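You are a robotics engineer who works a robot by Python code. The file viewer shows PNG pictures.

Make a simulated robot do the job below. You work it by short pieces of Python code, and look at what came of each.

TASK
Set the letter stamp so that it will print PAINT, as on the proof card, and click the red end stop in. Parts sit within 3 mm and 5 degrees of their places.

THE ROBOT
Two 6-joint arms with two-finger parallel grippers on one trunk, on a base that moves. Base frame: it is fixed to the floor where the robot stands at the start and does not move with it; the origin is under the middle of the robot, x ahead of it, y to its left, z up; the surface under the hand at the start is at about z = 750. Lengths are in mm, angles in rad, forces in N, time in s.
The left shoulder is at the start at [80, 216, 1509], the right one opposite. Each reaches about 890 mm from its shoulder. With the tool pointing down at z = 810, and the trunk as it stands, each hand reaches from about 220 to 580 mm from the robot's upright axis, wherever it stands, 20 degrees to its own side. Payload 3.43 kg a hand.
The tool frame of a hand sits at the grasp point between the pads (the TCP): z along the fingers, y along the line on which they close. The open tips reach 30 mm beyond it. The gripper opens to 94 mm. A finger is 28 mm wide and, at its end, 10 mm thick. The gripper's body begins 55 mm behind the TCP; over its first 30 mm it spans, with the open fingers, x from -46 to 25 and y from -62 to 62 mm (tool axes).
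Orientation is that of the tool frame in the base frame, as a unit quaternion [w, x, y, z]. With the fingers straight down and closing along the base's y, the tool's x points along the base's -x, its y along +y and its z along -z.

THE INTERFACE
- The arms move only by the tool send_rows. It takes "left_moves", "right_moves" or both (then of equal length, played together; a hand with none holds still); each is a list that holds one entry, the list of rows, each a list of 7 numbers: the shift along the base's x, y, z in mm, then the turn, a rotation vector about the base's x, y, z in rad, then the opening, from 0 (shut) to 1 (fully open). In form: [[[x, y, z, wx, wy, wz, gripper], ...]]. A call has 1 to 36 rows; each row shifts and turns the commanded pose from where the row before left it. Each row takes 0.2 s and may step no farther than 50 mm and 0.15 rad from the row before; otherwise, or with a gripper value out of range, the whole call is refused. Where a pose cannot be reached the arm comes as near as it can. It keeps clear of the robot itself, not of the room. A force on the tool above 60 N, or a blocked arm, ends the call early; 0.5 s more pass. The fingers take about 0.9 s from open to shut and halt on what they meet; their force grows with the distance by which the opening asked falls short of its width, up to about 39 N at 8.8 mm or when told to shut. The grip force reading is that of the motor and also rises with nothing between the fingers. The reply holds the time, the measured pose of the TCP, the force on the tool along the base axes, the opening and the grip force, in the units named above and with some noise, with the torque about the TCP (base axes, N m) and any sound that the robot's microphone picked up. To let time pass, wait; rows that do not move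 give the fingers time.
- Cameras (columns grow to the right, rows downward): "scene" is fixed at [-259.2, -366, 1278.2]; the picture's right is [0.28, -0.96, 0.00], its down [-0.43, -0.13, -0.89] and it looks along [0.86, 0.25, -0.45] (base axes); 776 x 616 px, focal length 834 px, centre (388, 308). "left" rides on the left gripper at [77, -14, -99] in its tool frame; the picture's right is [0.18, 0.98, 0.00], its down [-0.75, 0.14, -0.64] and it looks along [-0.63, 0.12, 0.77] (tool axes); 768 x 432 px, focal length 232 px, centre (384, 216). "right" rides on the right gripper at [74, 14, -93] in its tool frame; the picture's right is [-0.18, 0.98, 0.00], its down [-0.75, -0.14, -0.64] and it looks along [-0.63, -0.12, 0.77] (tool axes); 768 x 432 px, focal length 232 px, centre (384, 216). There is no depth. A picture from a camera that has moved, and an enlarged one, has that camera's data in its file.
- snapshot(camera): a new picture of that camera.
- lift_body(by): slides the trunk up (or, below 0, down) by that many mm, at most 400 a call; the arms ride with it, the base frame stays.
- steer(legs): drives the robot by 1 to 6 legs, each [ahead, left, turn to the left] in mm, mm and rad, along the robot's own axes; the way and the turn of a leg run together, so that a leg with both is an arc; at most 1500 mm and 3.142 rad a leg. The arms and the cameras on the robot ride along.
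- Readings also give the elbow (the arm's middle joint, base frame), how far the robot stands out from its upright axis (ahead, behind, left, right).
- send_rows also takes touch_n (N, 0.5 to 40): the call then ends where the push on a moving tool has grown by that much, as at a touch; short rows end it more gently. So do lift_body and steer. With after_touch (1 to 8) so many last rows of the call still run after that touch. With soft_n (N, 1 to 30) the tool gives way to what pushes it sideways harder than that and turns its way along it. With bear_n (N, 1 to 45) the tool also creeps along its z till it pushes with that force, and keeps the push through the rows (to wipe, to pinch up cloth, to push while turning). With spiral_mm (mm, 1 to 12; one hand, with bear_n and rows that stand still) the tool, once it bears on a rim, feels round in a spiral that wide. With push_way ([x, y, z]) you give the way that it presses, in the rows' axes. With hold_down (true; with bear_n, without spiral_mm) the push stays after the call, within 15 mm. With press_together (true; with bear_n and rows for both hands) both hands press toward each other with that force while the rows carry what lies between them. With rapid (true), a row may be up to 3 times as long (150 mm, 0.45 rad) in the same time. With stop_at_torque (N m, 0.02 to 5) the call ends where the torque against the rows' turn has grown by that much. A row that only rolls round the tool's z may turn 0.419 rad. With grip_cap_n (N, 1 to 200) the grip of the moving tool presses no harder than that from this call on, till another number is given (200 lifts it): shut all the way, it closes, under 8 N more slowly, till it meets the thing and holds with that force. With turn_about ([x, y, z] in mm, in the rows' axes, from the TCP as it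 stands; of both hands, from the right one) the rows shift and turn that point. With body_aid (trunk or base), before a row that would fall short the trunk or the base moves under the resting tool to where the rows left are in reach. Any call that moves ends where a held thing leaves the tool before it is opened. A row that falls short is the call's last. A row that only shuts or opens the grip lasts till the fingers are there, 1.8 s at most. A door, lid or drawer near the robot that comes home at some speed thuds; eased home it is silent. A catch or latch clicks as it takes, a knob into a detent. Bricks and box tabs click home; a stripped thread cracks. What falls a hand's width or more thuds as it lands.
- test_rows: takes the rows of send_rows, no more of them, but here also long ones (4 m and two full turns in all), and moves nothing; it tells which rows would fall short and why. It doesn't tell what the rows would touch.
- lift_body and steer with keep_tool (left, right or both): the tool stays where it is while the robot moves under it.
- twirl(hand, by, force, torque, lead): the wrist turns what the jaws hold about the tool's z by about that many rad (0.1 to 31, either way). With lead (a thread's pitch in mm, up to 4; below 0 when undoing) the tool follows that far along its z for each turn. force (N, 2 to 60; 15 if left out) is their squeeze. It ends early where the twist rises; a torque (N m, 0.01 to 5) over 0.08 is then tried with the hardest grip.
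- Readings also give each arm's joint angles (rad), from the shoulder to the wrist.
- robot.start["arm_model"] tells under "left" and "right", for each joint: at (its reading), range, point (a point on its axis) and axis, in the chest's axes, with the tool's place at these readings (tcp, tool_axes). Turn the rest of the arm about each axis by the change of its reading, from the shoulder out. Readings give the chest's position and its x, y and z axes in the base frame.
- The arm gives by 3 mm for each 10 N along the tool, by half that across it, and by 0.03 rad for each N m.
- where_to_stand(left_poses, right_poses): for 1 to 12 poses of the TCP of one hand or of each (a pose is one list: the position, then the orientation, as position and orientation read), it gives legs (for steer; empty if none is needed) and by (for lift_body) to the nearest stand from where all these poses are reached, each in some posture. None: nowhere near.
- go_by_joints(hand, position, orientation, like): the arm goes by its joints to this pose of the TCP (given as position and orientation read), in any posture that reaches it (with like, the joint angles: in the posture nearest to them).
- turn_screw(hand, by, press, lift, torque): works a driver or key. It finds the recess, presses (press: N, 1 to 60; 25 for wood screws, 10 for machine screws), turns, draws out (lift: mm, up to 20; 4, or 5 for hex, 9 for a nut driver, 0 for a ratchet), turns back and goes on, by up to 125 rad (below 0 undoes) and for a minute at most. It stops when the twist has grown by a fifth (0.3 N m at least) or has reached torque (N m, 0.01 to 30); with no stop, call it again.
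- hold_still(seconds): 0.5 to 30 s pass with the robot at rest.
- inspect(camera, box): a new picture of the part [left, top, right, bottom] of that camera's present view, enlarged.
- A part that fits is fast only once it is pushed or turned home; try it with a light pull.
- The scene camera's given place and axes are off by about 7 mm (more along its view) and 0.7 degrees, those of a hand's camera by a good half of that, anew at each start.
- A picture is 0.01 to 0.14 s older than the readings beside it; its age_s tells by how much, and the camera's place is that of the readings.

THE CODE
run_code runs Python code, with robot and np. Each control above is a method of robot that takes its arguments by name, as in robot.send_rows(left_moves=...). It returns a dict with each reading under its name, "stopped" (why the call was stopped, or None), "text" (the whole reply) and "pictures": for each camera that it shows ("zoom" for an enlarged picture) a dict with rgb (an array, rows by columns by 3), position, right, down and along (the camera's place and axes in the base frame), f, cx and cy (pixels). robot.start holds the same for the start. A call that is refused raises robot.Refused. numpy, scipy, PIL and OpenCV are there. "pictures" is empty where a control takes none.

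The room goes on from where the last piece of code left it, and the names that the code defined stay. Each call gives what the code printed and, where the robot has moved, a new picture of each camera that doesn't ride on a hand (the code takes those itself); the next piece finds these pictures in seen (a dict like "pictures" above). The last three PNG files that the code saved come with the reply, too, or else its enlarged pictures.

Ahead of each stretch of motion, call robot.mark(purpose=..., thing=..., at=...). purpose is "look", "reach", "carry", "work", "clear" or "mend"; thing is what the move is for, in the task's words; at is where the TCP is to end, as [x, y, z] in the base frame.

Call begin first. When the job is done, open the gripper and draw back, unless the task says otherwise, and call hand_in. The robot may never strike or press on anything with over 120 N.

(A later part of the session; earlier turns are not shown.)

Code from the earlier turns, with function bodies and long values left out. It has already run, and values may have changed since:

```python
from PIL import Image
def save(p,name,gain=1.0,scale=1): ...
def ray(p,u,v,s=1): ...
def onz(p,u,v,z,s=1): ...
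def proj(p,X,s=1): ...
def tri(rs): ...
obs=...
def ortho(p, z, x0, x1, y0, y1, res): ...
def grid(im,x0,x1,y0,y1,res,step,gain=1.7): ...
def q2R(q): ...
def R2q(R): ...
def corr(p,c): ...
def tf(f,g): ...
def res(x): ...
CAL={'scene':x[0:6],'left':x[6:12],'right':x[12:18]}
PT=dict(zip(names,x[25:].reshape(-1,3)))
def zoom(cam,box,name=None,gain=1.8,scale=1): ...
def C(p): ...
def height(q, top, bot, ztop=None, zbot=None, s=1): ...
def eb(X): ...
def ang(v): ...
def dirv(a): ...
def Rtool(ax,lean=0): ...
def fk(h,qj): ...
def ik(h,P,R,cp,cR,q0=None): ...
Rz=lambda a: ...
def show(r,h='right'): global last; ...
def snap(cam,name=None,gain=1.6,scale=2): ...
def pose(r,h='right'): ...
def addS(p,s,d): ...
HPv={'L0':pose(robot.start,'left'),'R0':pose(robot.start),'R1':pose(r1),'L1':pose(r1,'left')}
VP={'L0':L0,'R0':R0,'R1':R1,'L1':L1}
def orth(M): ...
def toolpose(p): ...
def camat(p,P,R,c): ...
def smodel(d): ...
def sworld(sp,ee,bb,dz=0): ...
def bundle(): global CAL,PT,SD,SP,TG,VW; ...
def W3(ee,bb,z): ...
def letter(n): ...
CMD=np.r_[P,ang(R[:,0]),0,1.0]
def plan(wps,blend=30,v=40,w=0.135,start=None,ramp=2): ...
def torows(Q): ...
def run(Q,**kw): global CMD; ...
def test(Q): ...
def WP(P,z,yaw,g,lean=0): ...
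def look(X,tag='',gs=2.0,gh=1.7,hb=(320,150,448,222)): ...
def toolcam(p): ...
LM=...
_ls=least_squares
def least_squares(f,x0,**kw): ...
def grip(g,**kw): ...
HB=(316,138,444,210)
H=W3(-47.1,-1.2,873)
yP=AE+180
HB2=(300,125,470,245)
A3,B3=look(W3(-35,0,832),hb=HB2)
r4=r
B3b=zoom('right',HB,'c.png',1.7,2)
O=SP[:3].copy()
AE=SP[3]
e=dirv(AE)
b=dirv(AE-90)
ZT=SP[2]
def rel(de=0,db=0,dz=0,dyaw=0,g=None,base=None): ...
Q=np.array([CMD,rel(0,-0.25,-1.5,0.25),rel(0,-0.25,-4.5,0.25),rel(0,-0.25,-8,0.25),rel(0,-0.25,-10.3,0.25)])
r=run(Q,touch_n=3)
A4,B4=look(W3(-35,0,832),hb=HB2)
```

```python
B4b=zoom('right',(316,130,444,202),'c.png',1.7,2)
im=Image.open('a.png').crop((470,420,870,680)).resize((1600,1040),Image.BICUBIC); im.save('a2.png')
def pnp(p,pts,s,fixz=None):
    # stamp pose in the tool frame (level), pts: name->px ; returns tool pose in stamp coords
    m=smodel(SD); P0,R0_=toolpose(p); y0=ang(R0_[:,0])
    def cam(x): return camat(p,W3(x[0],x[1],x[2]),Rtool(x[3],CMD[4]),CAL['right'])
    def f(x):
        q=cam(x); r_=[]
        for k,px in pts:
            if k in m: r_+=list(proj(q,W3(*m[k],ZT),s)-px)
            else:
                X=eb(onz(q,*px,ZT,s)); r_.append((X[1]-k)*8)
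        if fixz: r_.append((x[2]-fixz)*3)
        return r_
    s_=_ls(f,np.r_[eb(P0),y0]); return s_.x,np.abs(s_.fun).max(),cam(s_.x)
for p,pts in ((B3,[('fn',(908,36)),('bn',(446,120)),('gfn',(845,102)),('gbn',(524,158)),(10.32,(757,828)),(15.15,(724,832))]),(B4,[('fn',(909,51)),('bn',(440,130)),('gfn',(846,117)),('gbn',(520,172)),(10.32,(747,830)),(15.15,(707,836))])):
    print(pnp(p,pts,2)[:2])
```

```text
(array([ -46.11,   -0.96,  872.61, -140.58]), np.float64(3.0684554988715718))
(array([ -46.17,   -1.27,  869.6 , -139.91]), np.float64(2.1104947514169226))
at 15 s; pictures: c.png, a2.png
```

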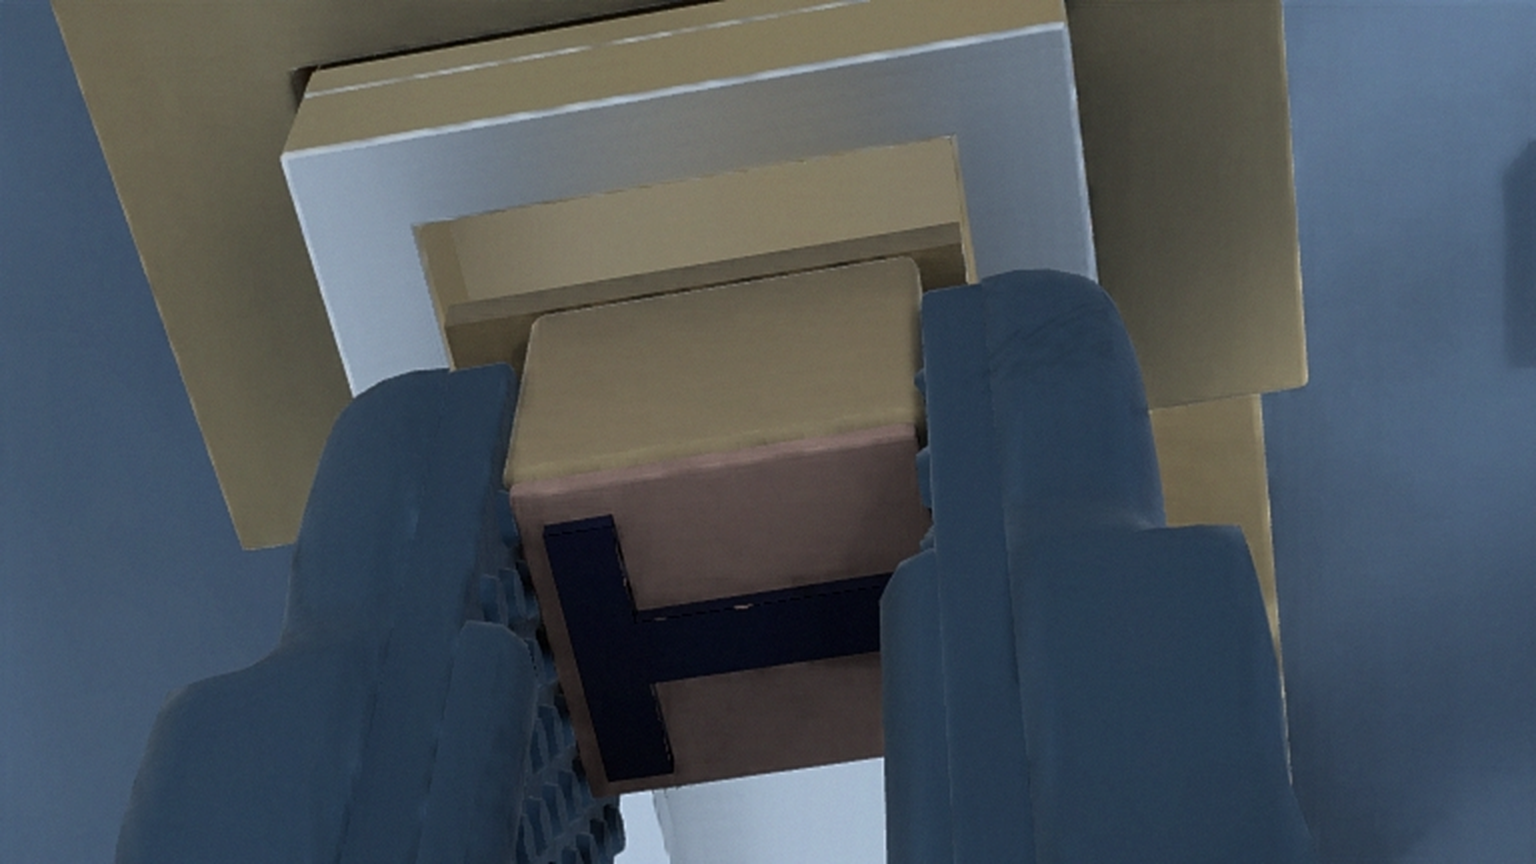

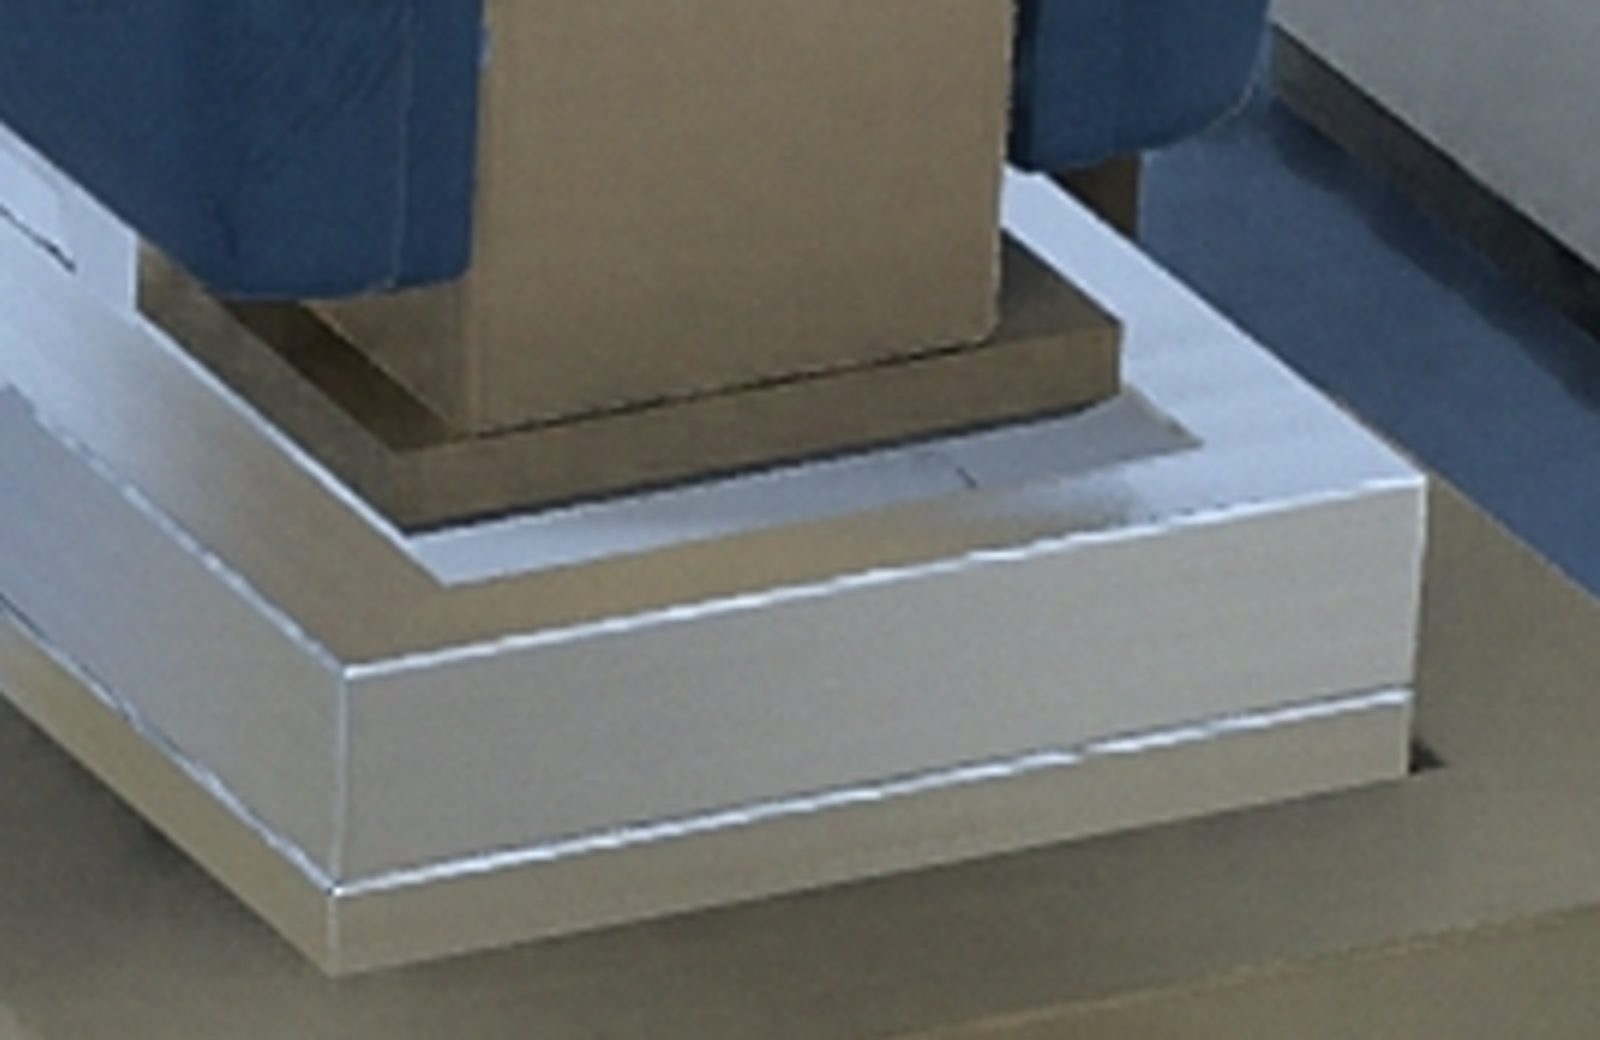

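```python
CMD[2]=869.7
Q=np.array([CMD,rel(0,0.15,-1),rel(0,0.25,-3),rel(0,0.35,-5.5),rel(0,0.4,-7.4)])
r=run(Q,touch_n=4)
A5,B5=look(W3(-35,0,832),hb=HB2)
```

```text
t 15.7 stopped None P [ 714.8 -185.6  862.9] eb [-47.    -1.58 862.9 ] yaw -140.01 z [0.001, -0.002, -1.0] F [-0.7, -0.1, 0.0] M [0.03, -0.02, 0.01] grip 21.2 22.9
  >> right joints allow a turn about the tool's z of: [4.014, -1.92]
  rows 4 meas-cmd [-0.4   0.36  0.6 ] chest z 1371.4 q [0.169, 0.141, 0.0, 1.703, -0.002, -1.843, -1.007]
at 16 s; pictures: scene, a.png, b.png
```

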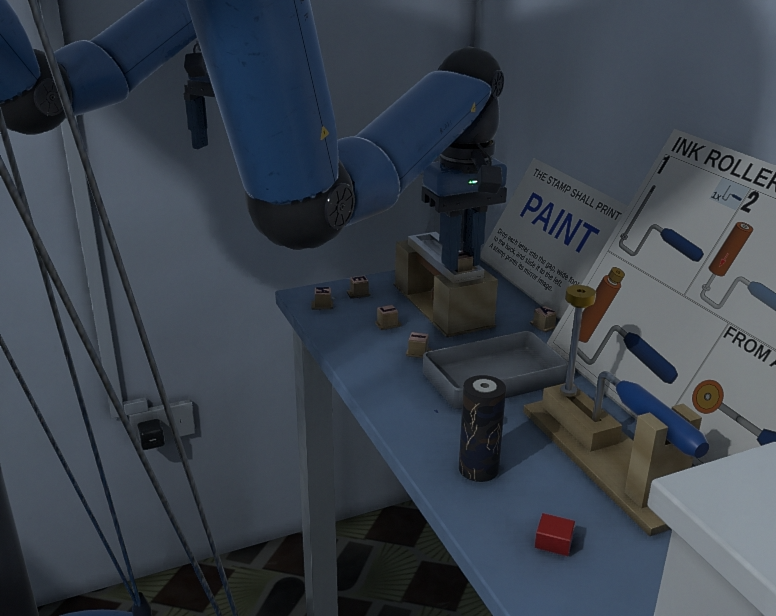

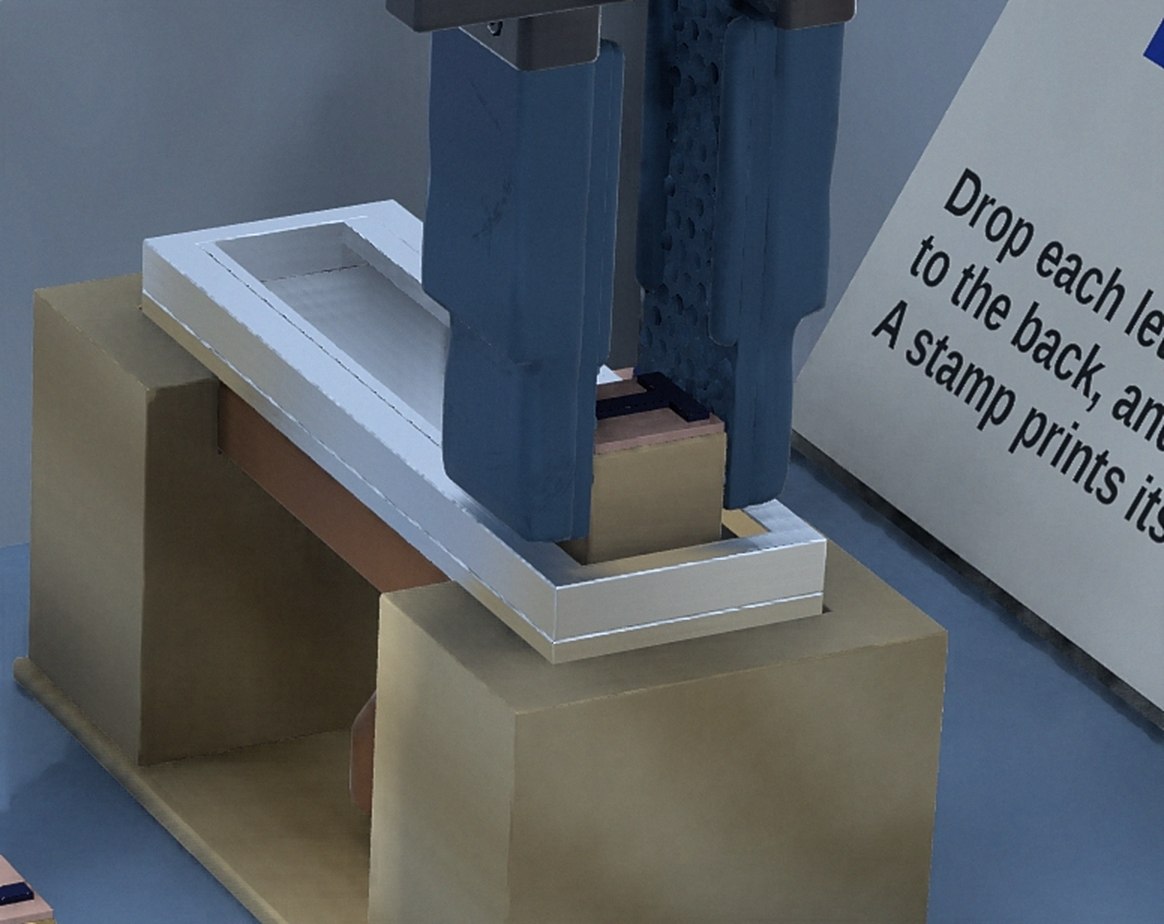

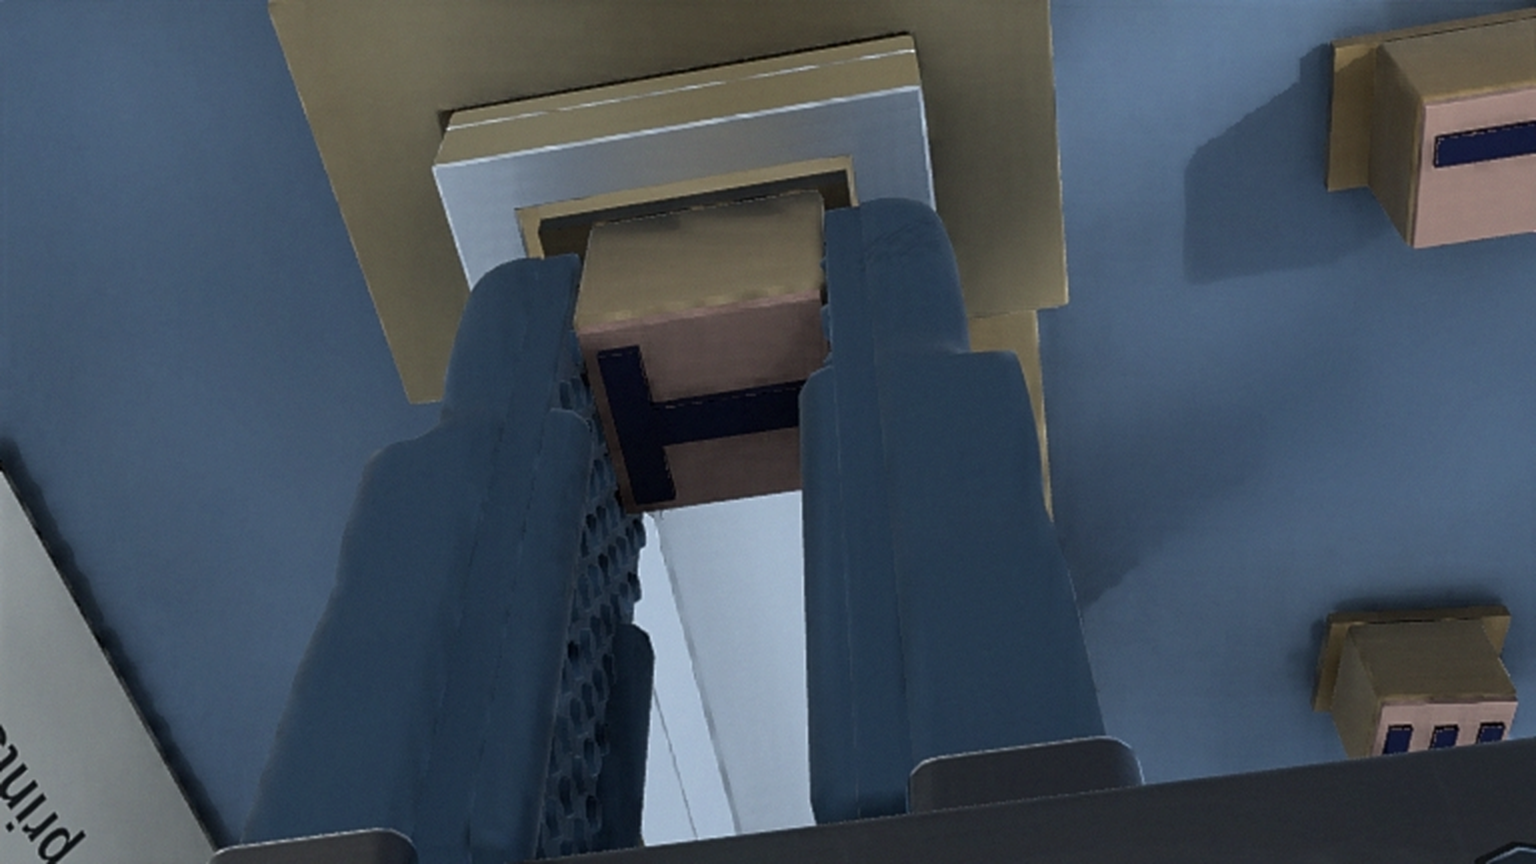

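```python
x_,m_,_=pnp(B5,[('fn',(919,86)),('bn',(433,168)),('gfn',(852,155)),('gbn',(515,210)),(10.32,(736,832)),(15.15,(697,837))],2); print(x_,m_)
dz=float(np.clip(861.9-x_[2],-1,0.3)); print(dz)
S=[1.5,5,9]+list(np.arange(14,100,5))+[102,104,105.5,106.5]
Q=np.array([CMD]+[rel(s_,0.1,dz,-0.2) for s_ in S])
robot.mark(purpose='work',thing='letter T',at=[float(v) for v in Q[-2,:3]])
r=run(Q,touch_n=4)
A6,B6=look(W3(0,0,832),hb=(280,40,490,230))
```

```text
[ -46.7    -1.01  862.4  -139.88] 2.5111237283722403
-0.4991105158829896
t 21.1 stopped None P [ 795.5 -117.6  862.5] eb [ 58.53  -2.36 862.5 ] yaw -140.01 z [-0.001, -0.003, -1.0] F [-1.3, 0.2, -0.2] M [-0.03, 0.03, 0.0] grip 21.2 23.0
  >> right joints allow a turn about the tool's z of: [3.665, -2.094]
  rows 25 meas-cmd [-1.71  0.41  0.7 ] chest z 1371.4 q [-0.023, 0.326, 0.0, 1.449, -0.003, -1.775, -0.815]
at 21 s; pictures: scene, a.png, b.png
```

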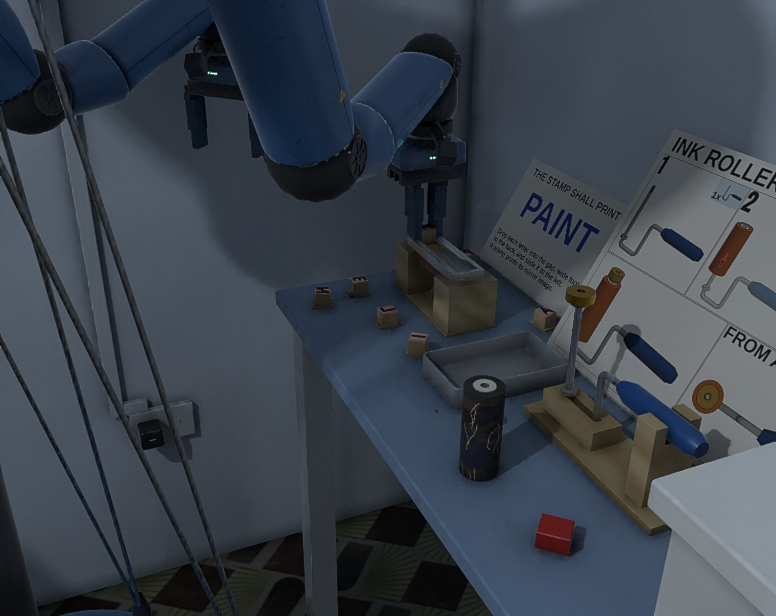

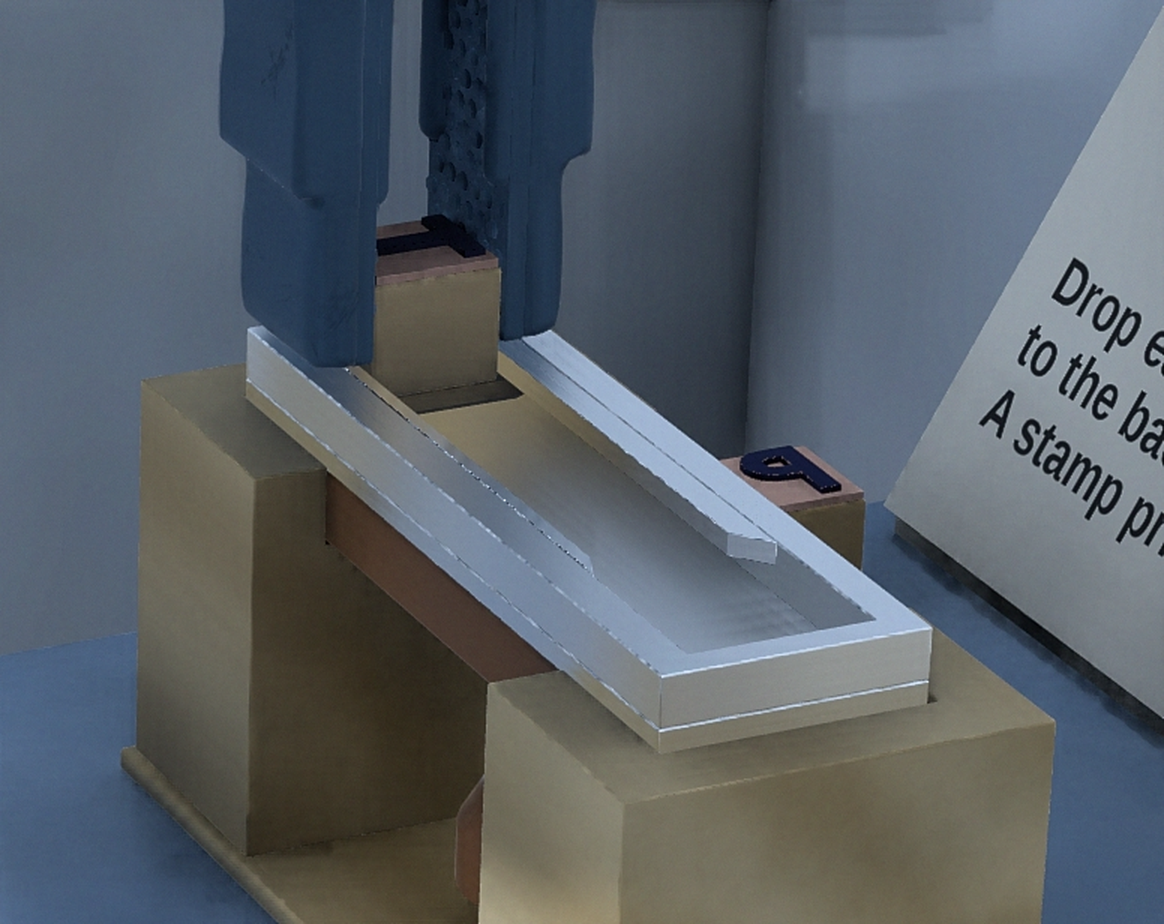

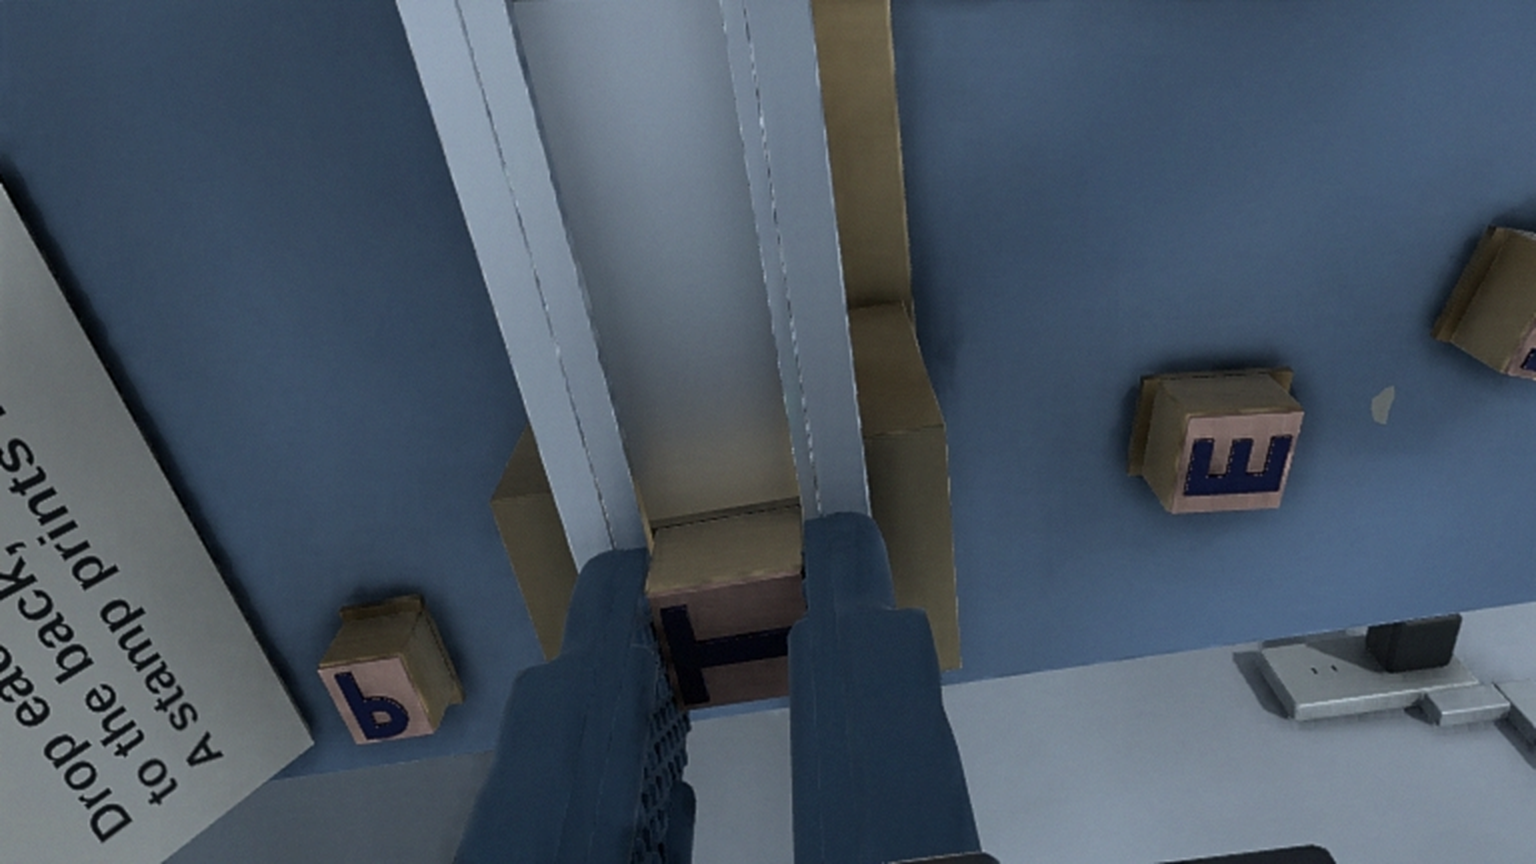

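```python
L2=snap('left','l2.png')
R5=snap('right'); uv=proj(C(R5),[699,0,765]); print(uv)
N1=zoom('right',[uv[0]-64,uv[1]-36,uv[0]+64,uv[1]+36],'n1.png',2,2)
N2=zoom('scene',[270,250,400,353],'n2.png',2.2,1.5)
q=C(A6); print([eb(onz(q,*p,ZT,1.5)) for p in [(661,676),(932,628),(247,327)]])
```

```text
[561.78 108.11]
[array([-69.23, -22.53, 830.04]), array([-69.74,  20.95, 830.04]), array([ 70.51, -22.5 , 830.04])]
at 21 s; pictures: l2.png, n1.png, n2.png
```

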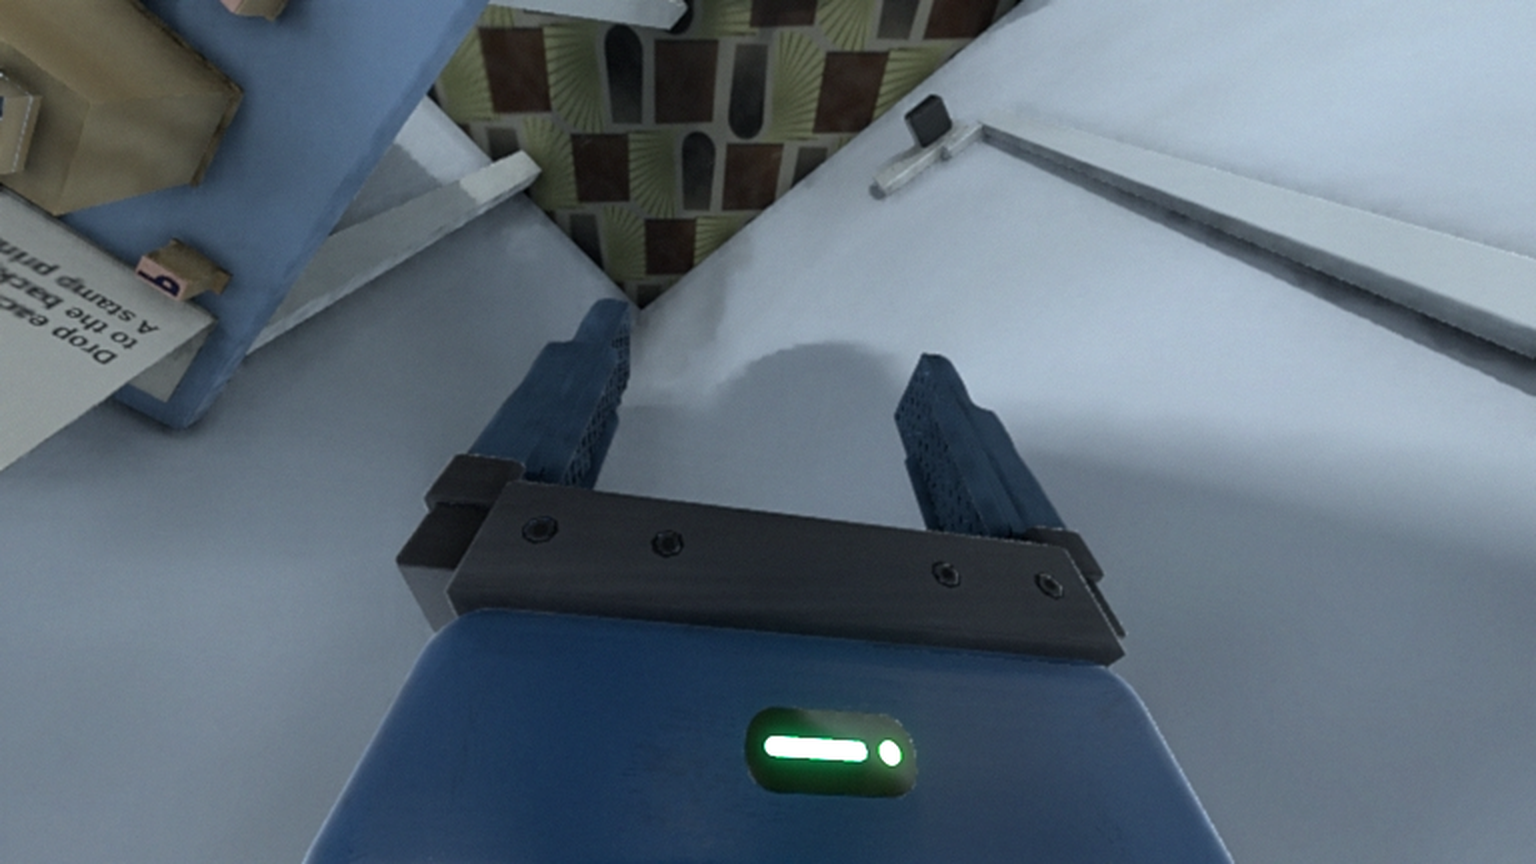

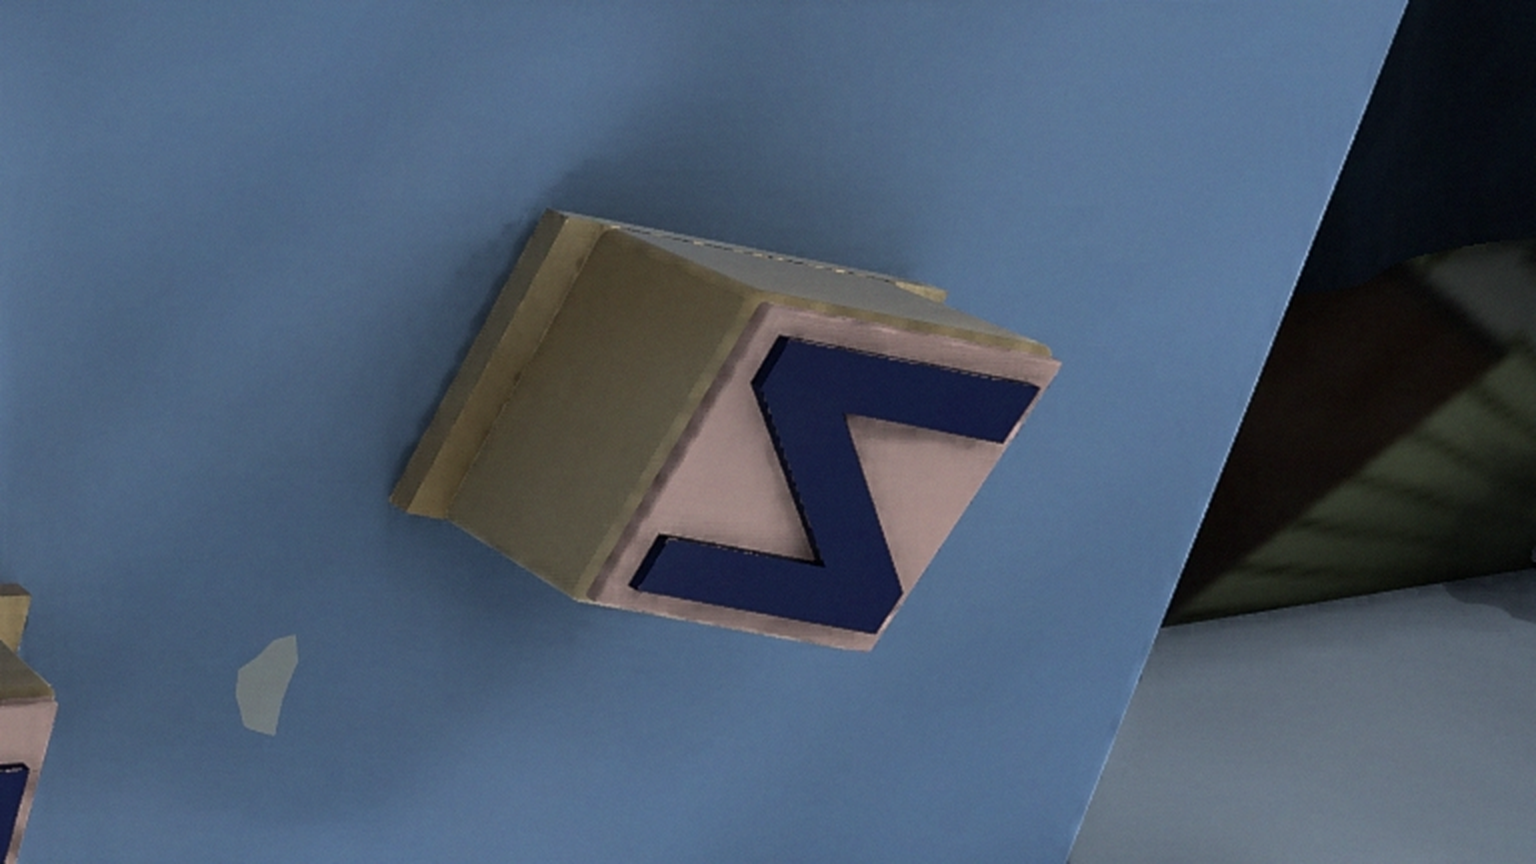

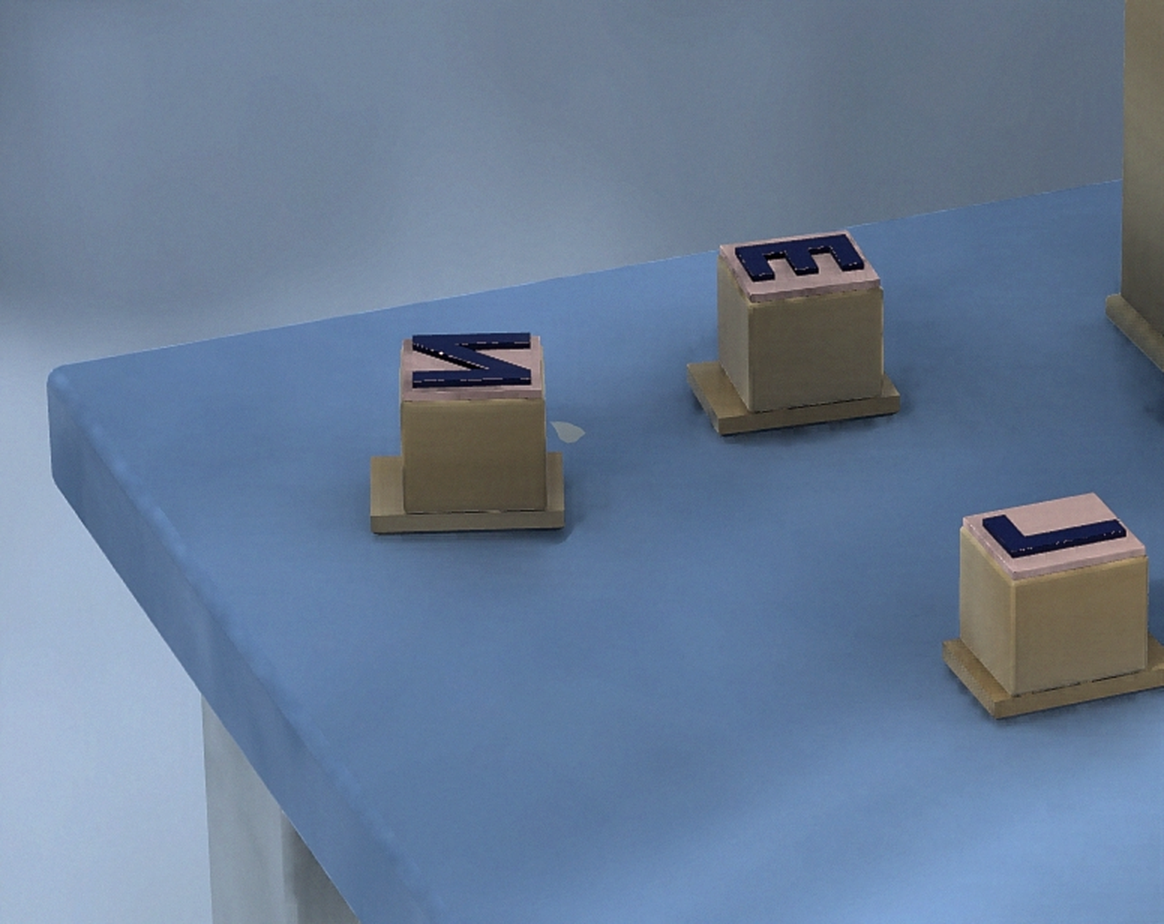

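```python
def fitletter(views,x0):
    def f(x):
        r_=[]
        for q,s,pts in views:
            for k,px in pts.items():
                l_,t_,z_=LM[k]; X=np.array([x[0],x[1],750.5+z_])+t_*dirv(x[2])+l_*dirv(x[2]+90); r_+=list(proj(q,X,s)-px)
        return r_
    s_=_ls(f,x0); return s_.x,round(float(np.abs(s_.fun).max()),1)
for k in list(LM):
    if len(k)==2: LM[k]=(np.sign(LM[k][0])*10.0,)+LM[k][1:]
f1=fitletter([(C(N1),2,{'c':(1061,362),'d':(768,304),'a':(598,603),'b':(870,651),'fd':(568,215),'fa':(406,513),'fc':(947,291)})],[699,0,110])
f2=fitletter([(C(N2),1.5,{'fc':(371,516),'fd':(565,511),'fa':(562,453),'fb':(370,458),'c':(404,393),'d':(543,389)})],[699,0,110]); print(f1,f2)
xN=(f1[0]+f2[0])/2; cN=np.r_[xN[:2],774]; yN=xN[2]+90; gN=cN-5.5*dirv(yN)
CMD[:3]=(CMD[:3]*2+np.array(r['right_position'])+toolpose(R5)[0])/4
GO=0.42
def release_and_reach(wps,thing_from,thing_to,blend,up=32,v=38):
    global CMD
    robot.mark(purpose='clear',thing=thing_from,at=[float(x) for x in CMD[:3]])
    grip(GO)
    Q=plan([rel(dz=up)]+wps,blend=blend,v=v); test(Q)
    robot.mark(purpose='reach',thing=thing_to,at=[float(x) for x in Q[-1,:3]])
    return run(Q)
r=release_and_reach([WP(gN+50*b,892,yN+4,GO),WP(gN,850,yN,GO),WP(gN,791.3,yN,GO)],'letter T','letter N',[12,30,25],up=36)
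A7,B7=look(cN,hb=HB)
```

```text
(array([700.24,  -0.46, 110.49]), 2.9) (array([700.47,   0.12, 110.95]), 1.1)
t 21.9 stopped None P [ 795.9 -117.5  862.1] eb [ 58.9   -2.18 862.1 ] yaw -140.48 z [-0.003, -0.003, -1.0] F [0.0, 1.2, -0.5] M [0.01, 0.01, 0.02] grip 38.7 0.1
  >> right joints allow a turn about the tool's z of: [3.665, -2.094]
  rows 1 meas-cmd [-0.64  0.45  0.06] chest z 1371.4 q [-0.023, 0.326, 0.0, 1.447, -0.003, -1.775, -0.806]
9 every row is in reach
t 24.2 stopped None P [706.3   3.4 791.2] eb [  67.17 -152.43  791.2 ] yaw -159.38 z [0.002, -0.002, -1.0] F [-0.1, -0.5, -0.7] M [-0.02, -0.02, 0.0] grip 38.7 0.0
  >> right joints allow a turn about the tool's z of: [3.142, -2.793]
  rows 9 meas-cmd [ 0.8   1.62 -0.1 ] chest z 1371.4 q [-0.314, 0.07, 0.0, 1.567, -0.003, -1.634, -0.185]
at 24 s; pictures: scene, a.png, b.png
```

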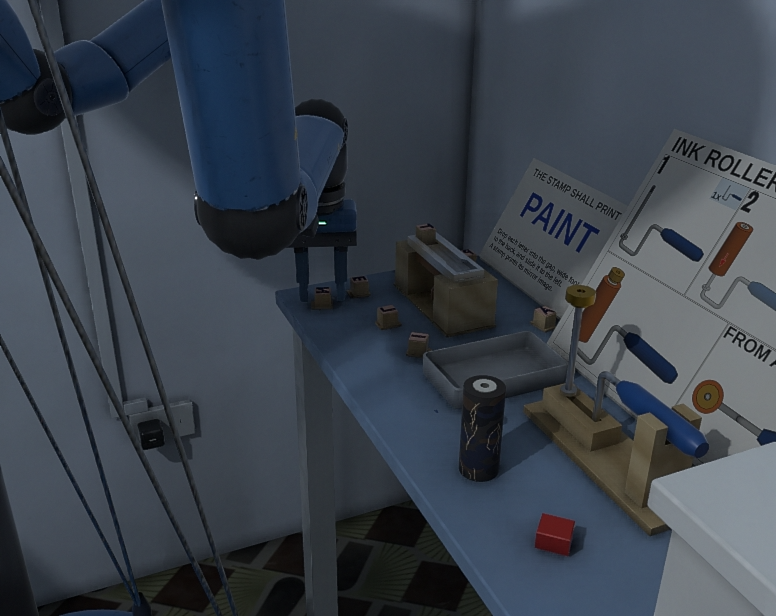

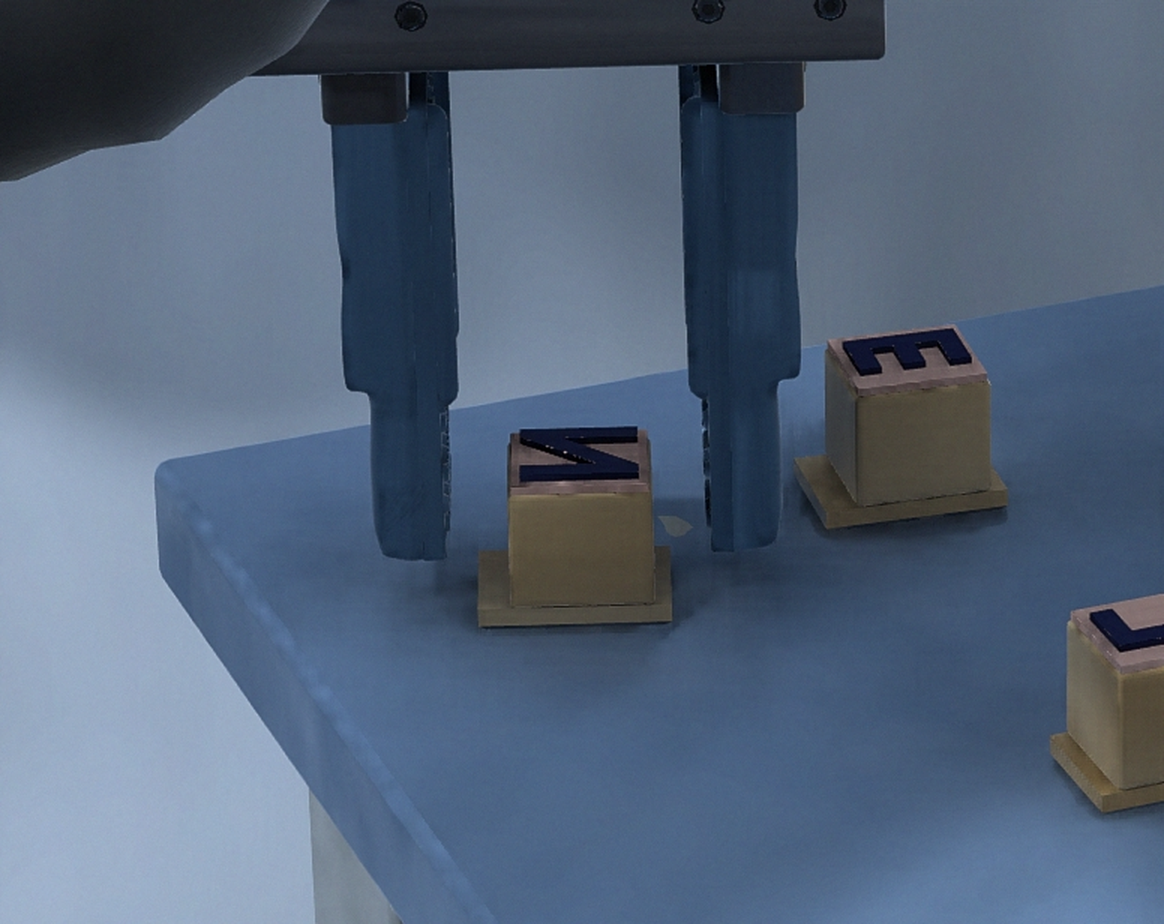

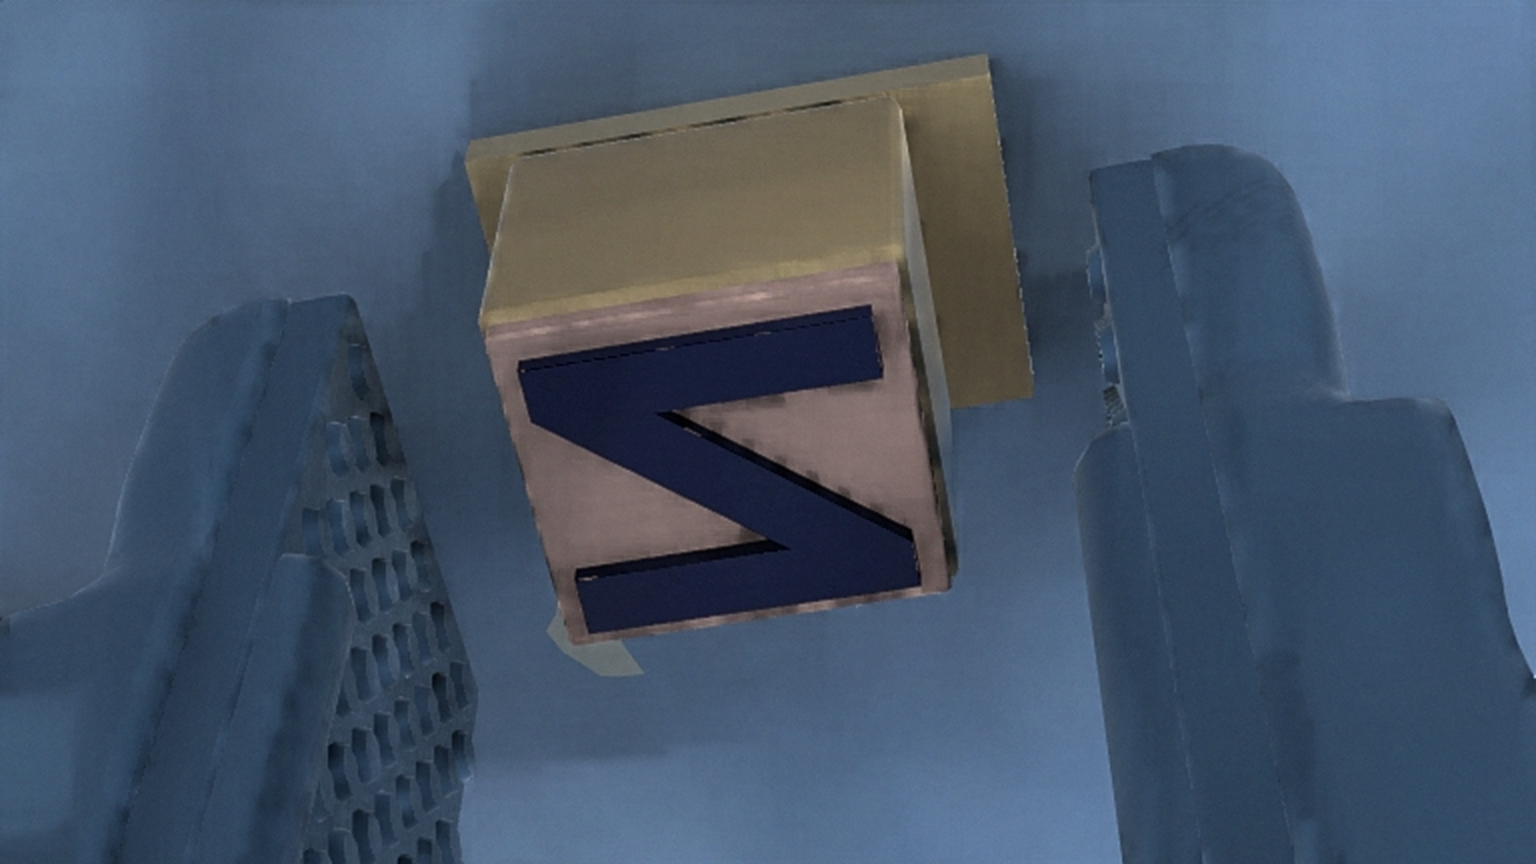

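```python
def inhand(p,pts,s=2,lean=0):
    # level frame at TCP with lead=+X, top=-Y, up=+Z ; returns letter origin (lead, top, up), yaw
    q=camat(p,np.zeros(3),Rtool(0,lean),CAL['right'])
    def f(x):
        r_=[]
        for k,px in pts.items():
            l_,t_,z_=LM[k]; r_+=list(proj(q,np.array([x[0],-x[1],x[2]+z_])+l_*dirv(x[3])+t_*dirv(x[3]-90),s)-px)
        return r_
    s_=_ls(f,[5,0,-40,0]); return s_.x,round(float(np.abs(s_.fun).max()),1)
hN,m_=inhand(B7,{'gc':(988,54),'gd':(470,141),'fc':(991,75),'fd':(465,162),'fb':(1033,396),'c':(895,272),'d':(487,344),'a':(572,644),'b':(950,587)}); print(hN,m_)
assert abs(hN[1])<2 and -42<hN[2]<-39
r=grip(0)
assert 19<r['right_grip_width']<23
O=O+0.4*e-0.65*b
CMD[:3]+=[0.4,0.6,0]
H=W3(-49.5-hN[0],-1.2,ZT+2.5-hN[2])
Q=plan([WP(CMD,825,CMD[3]-8,0),WP(W3(30,-110,0),880,CMD[3]-62,0),WP(W3(-35,-30,0),893,AE+32,0),WP(H,888,AE,0),WP(H,H[2],AE,0)],blend=[20,30,25,10],v=35,w=0.145); test(Q)
robot.mark(purpose='carry',thing='letter N',at=[float(H[0]),float(H[1]),862])
r=run(Q)
HB3=(290,100,482,208)
A8,B8=look(W3(-35,0,832),hb=HB3)
```

```text
[  6.73  -0.48 -40.83  -0.19] 4.7
t 25.4 stopped None P [705.9   3.1 791.4] eb [  66.67 -152.46  791.4 ] yaw -159.38 z [0.002, -0.002, -1.0] F [-0.9, -0.7, 1.2] M [0.01, 0.0, 0.0] grip 20.9 22.2
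  >> right joints allow a turn about the tool's z of: [3.142, -2.793]
  rows 1 meas-cmd [0.4  1.32 0.1 ] chest z 1371.4 q [-0.314, 0.068, 0.0, 1.569, -0.003, -1.635, -0.187]
22 every row is in reach
t 30.2 stopped None P [ 706.8 -191.8  872.1] eb [-57.51  -1.27 872.1 ] yaw 39.62 z [-0.004, -0.001, -1.0] F [0.3, -0.4, -0.6] M [-0.01, 0.0, -0.01] grip 20.9 22.6
  >> right joints allow a turn about the tool's z of: [0.873, -5.061]
  rows 22 meas-cmd [-1.03 -0.77 -1.27] chest z 1371.4 q [0.188, 0.134, 0.0, 1.745, -0.002, -1.881, 2.121]
at 30 s; pictures: scene, a.png, b.png
```

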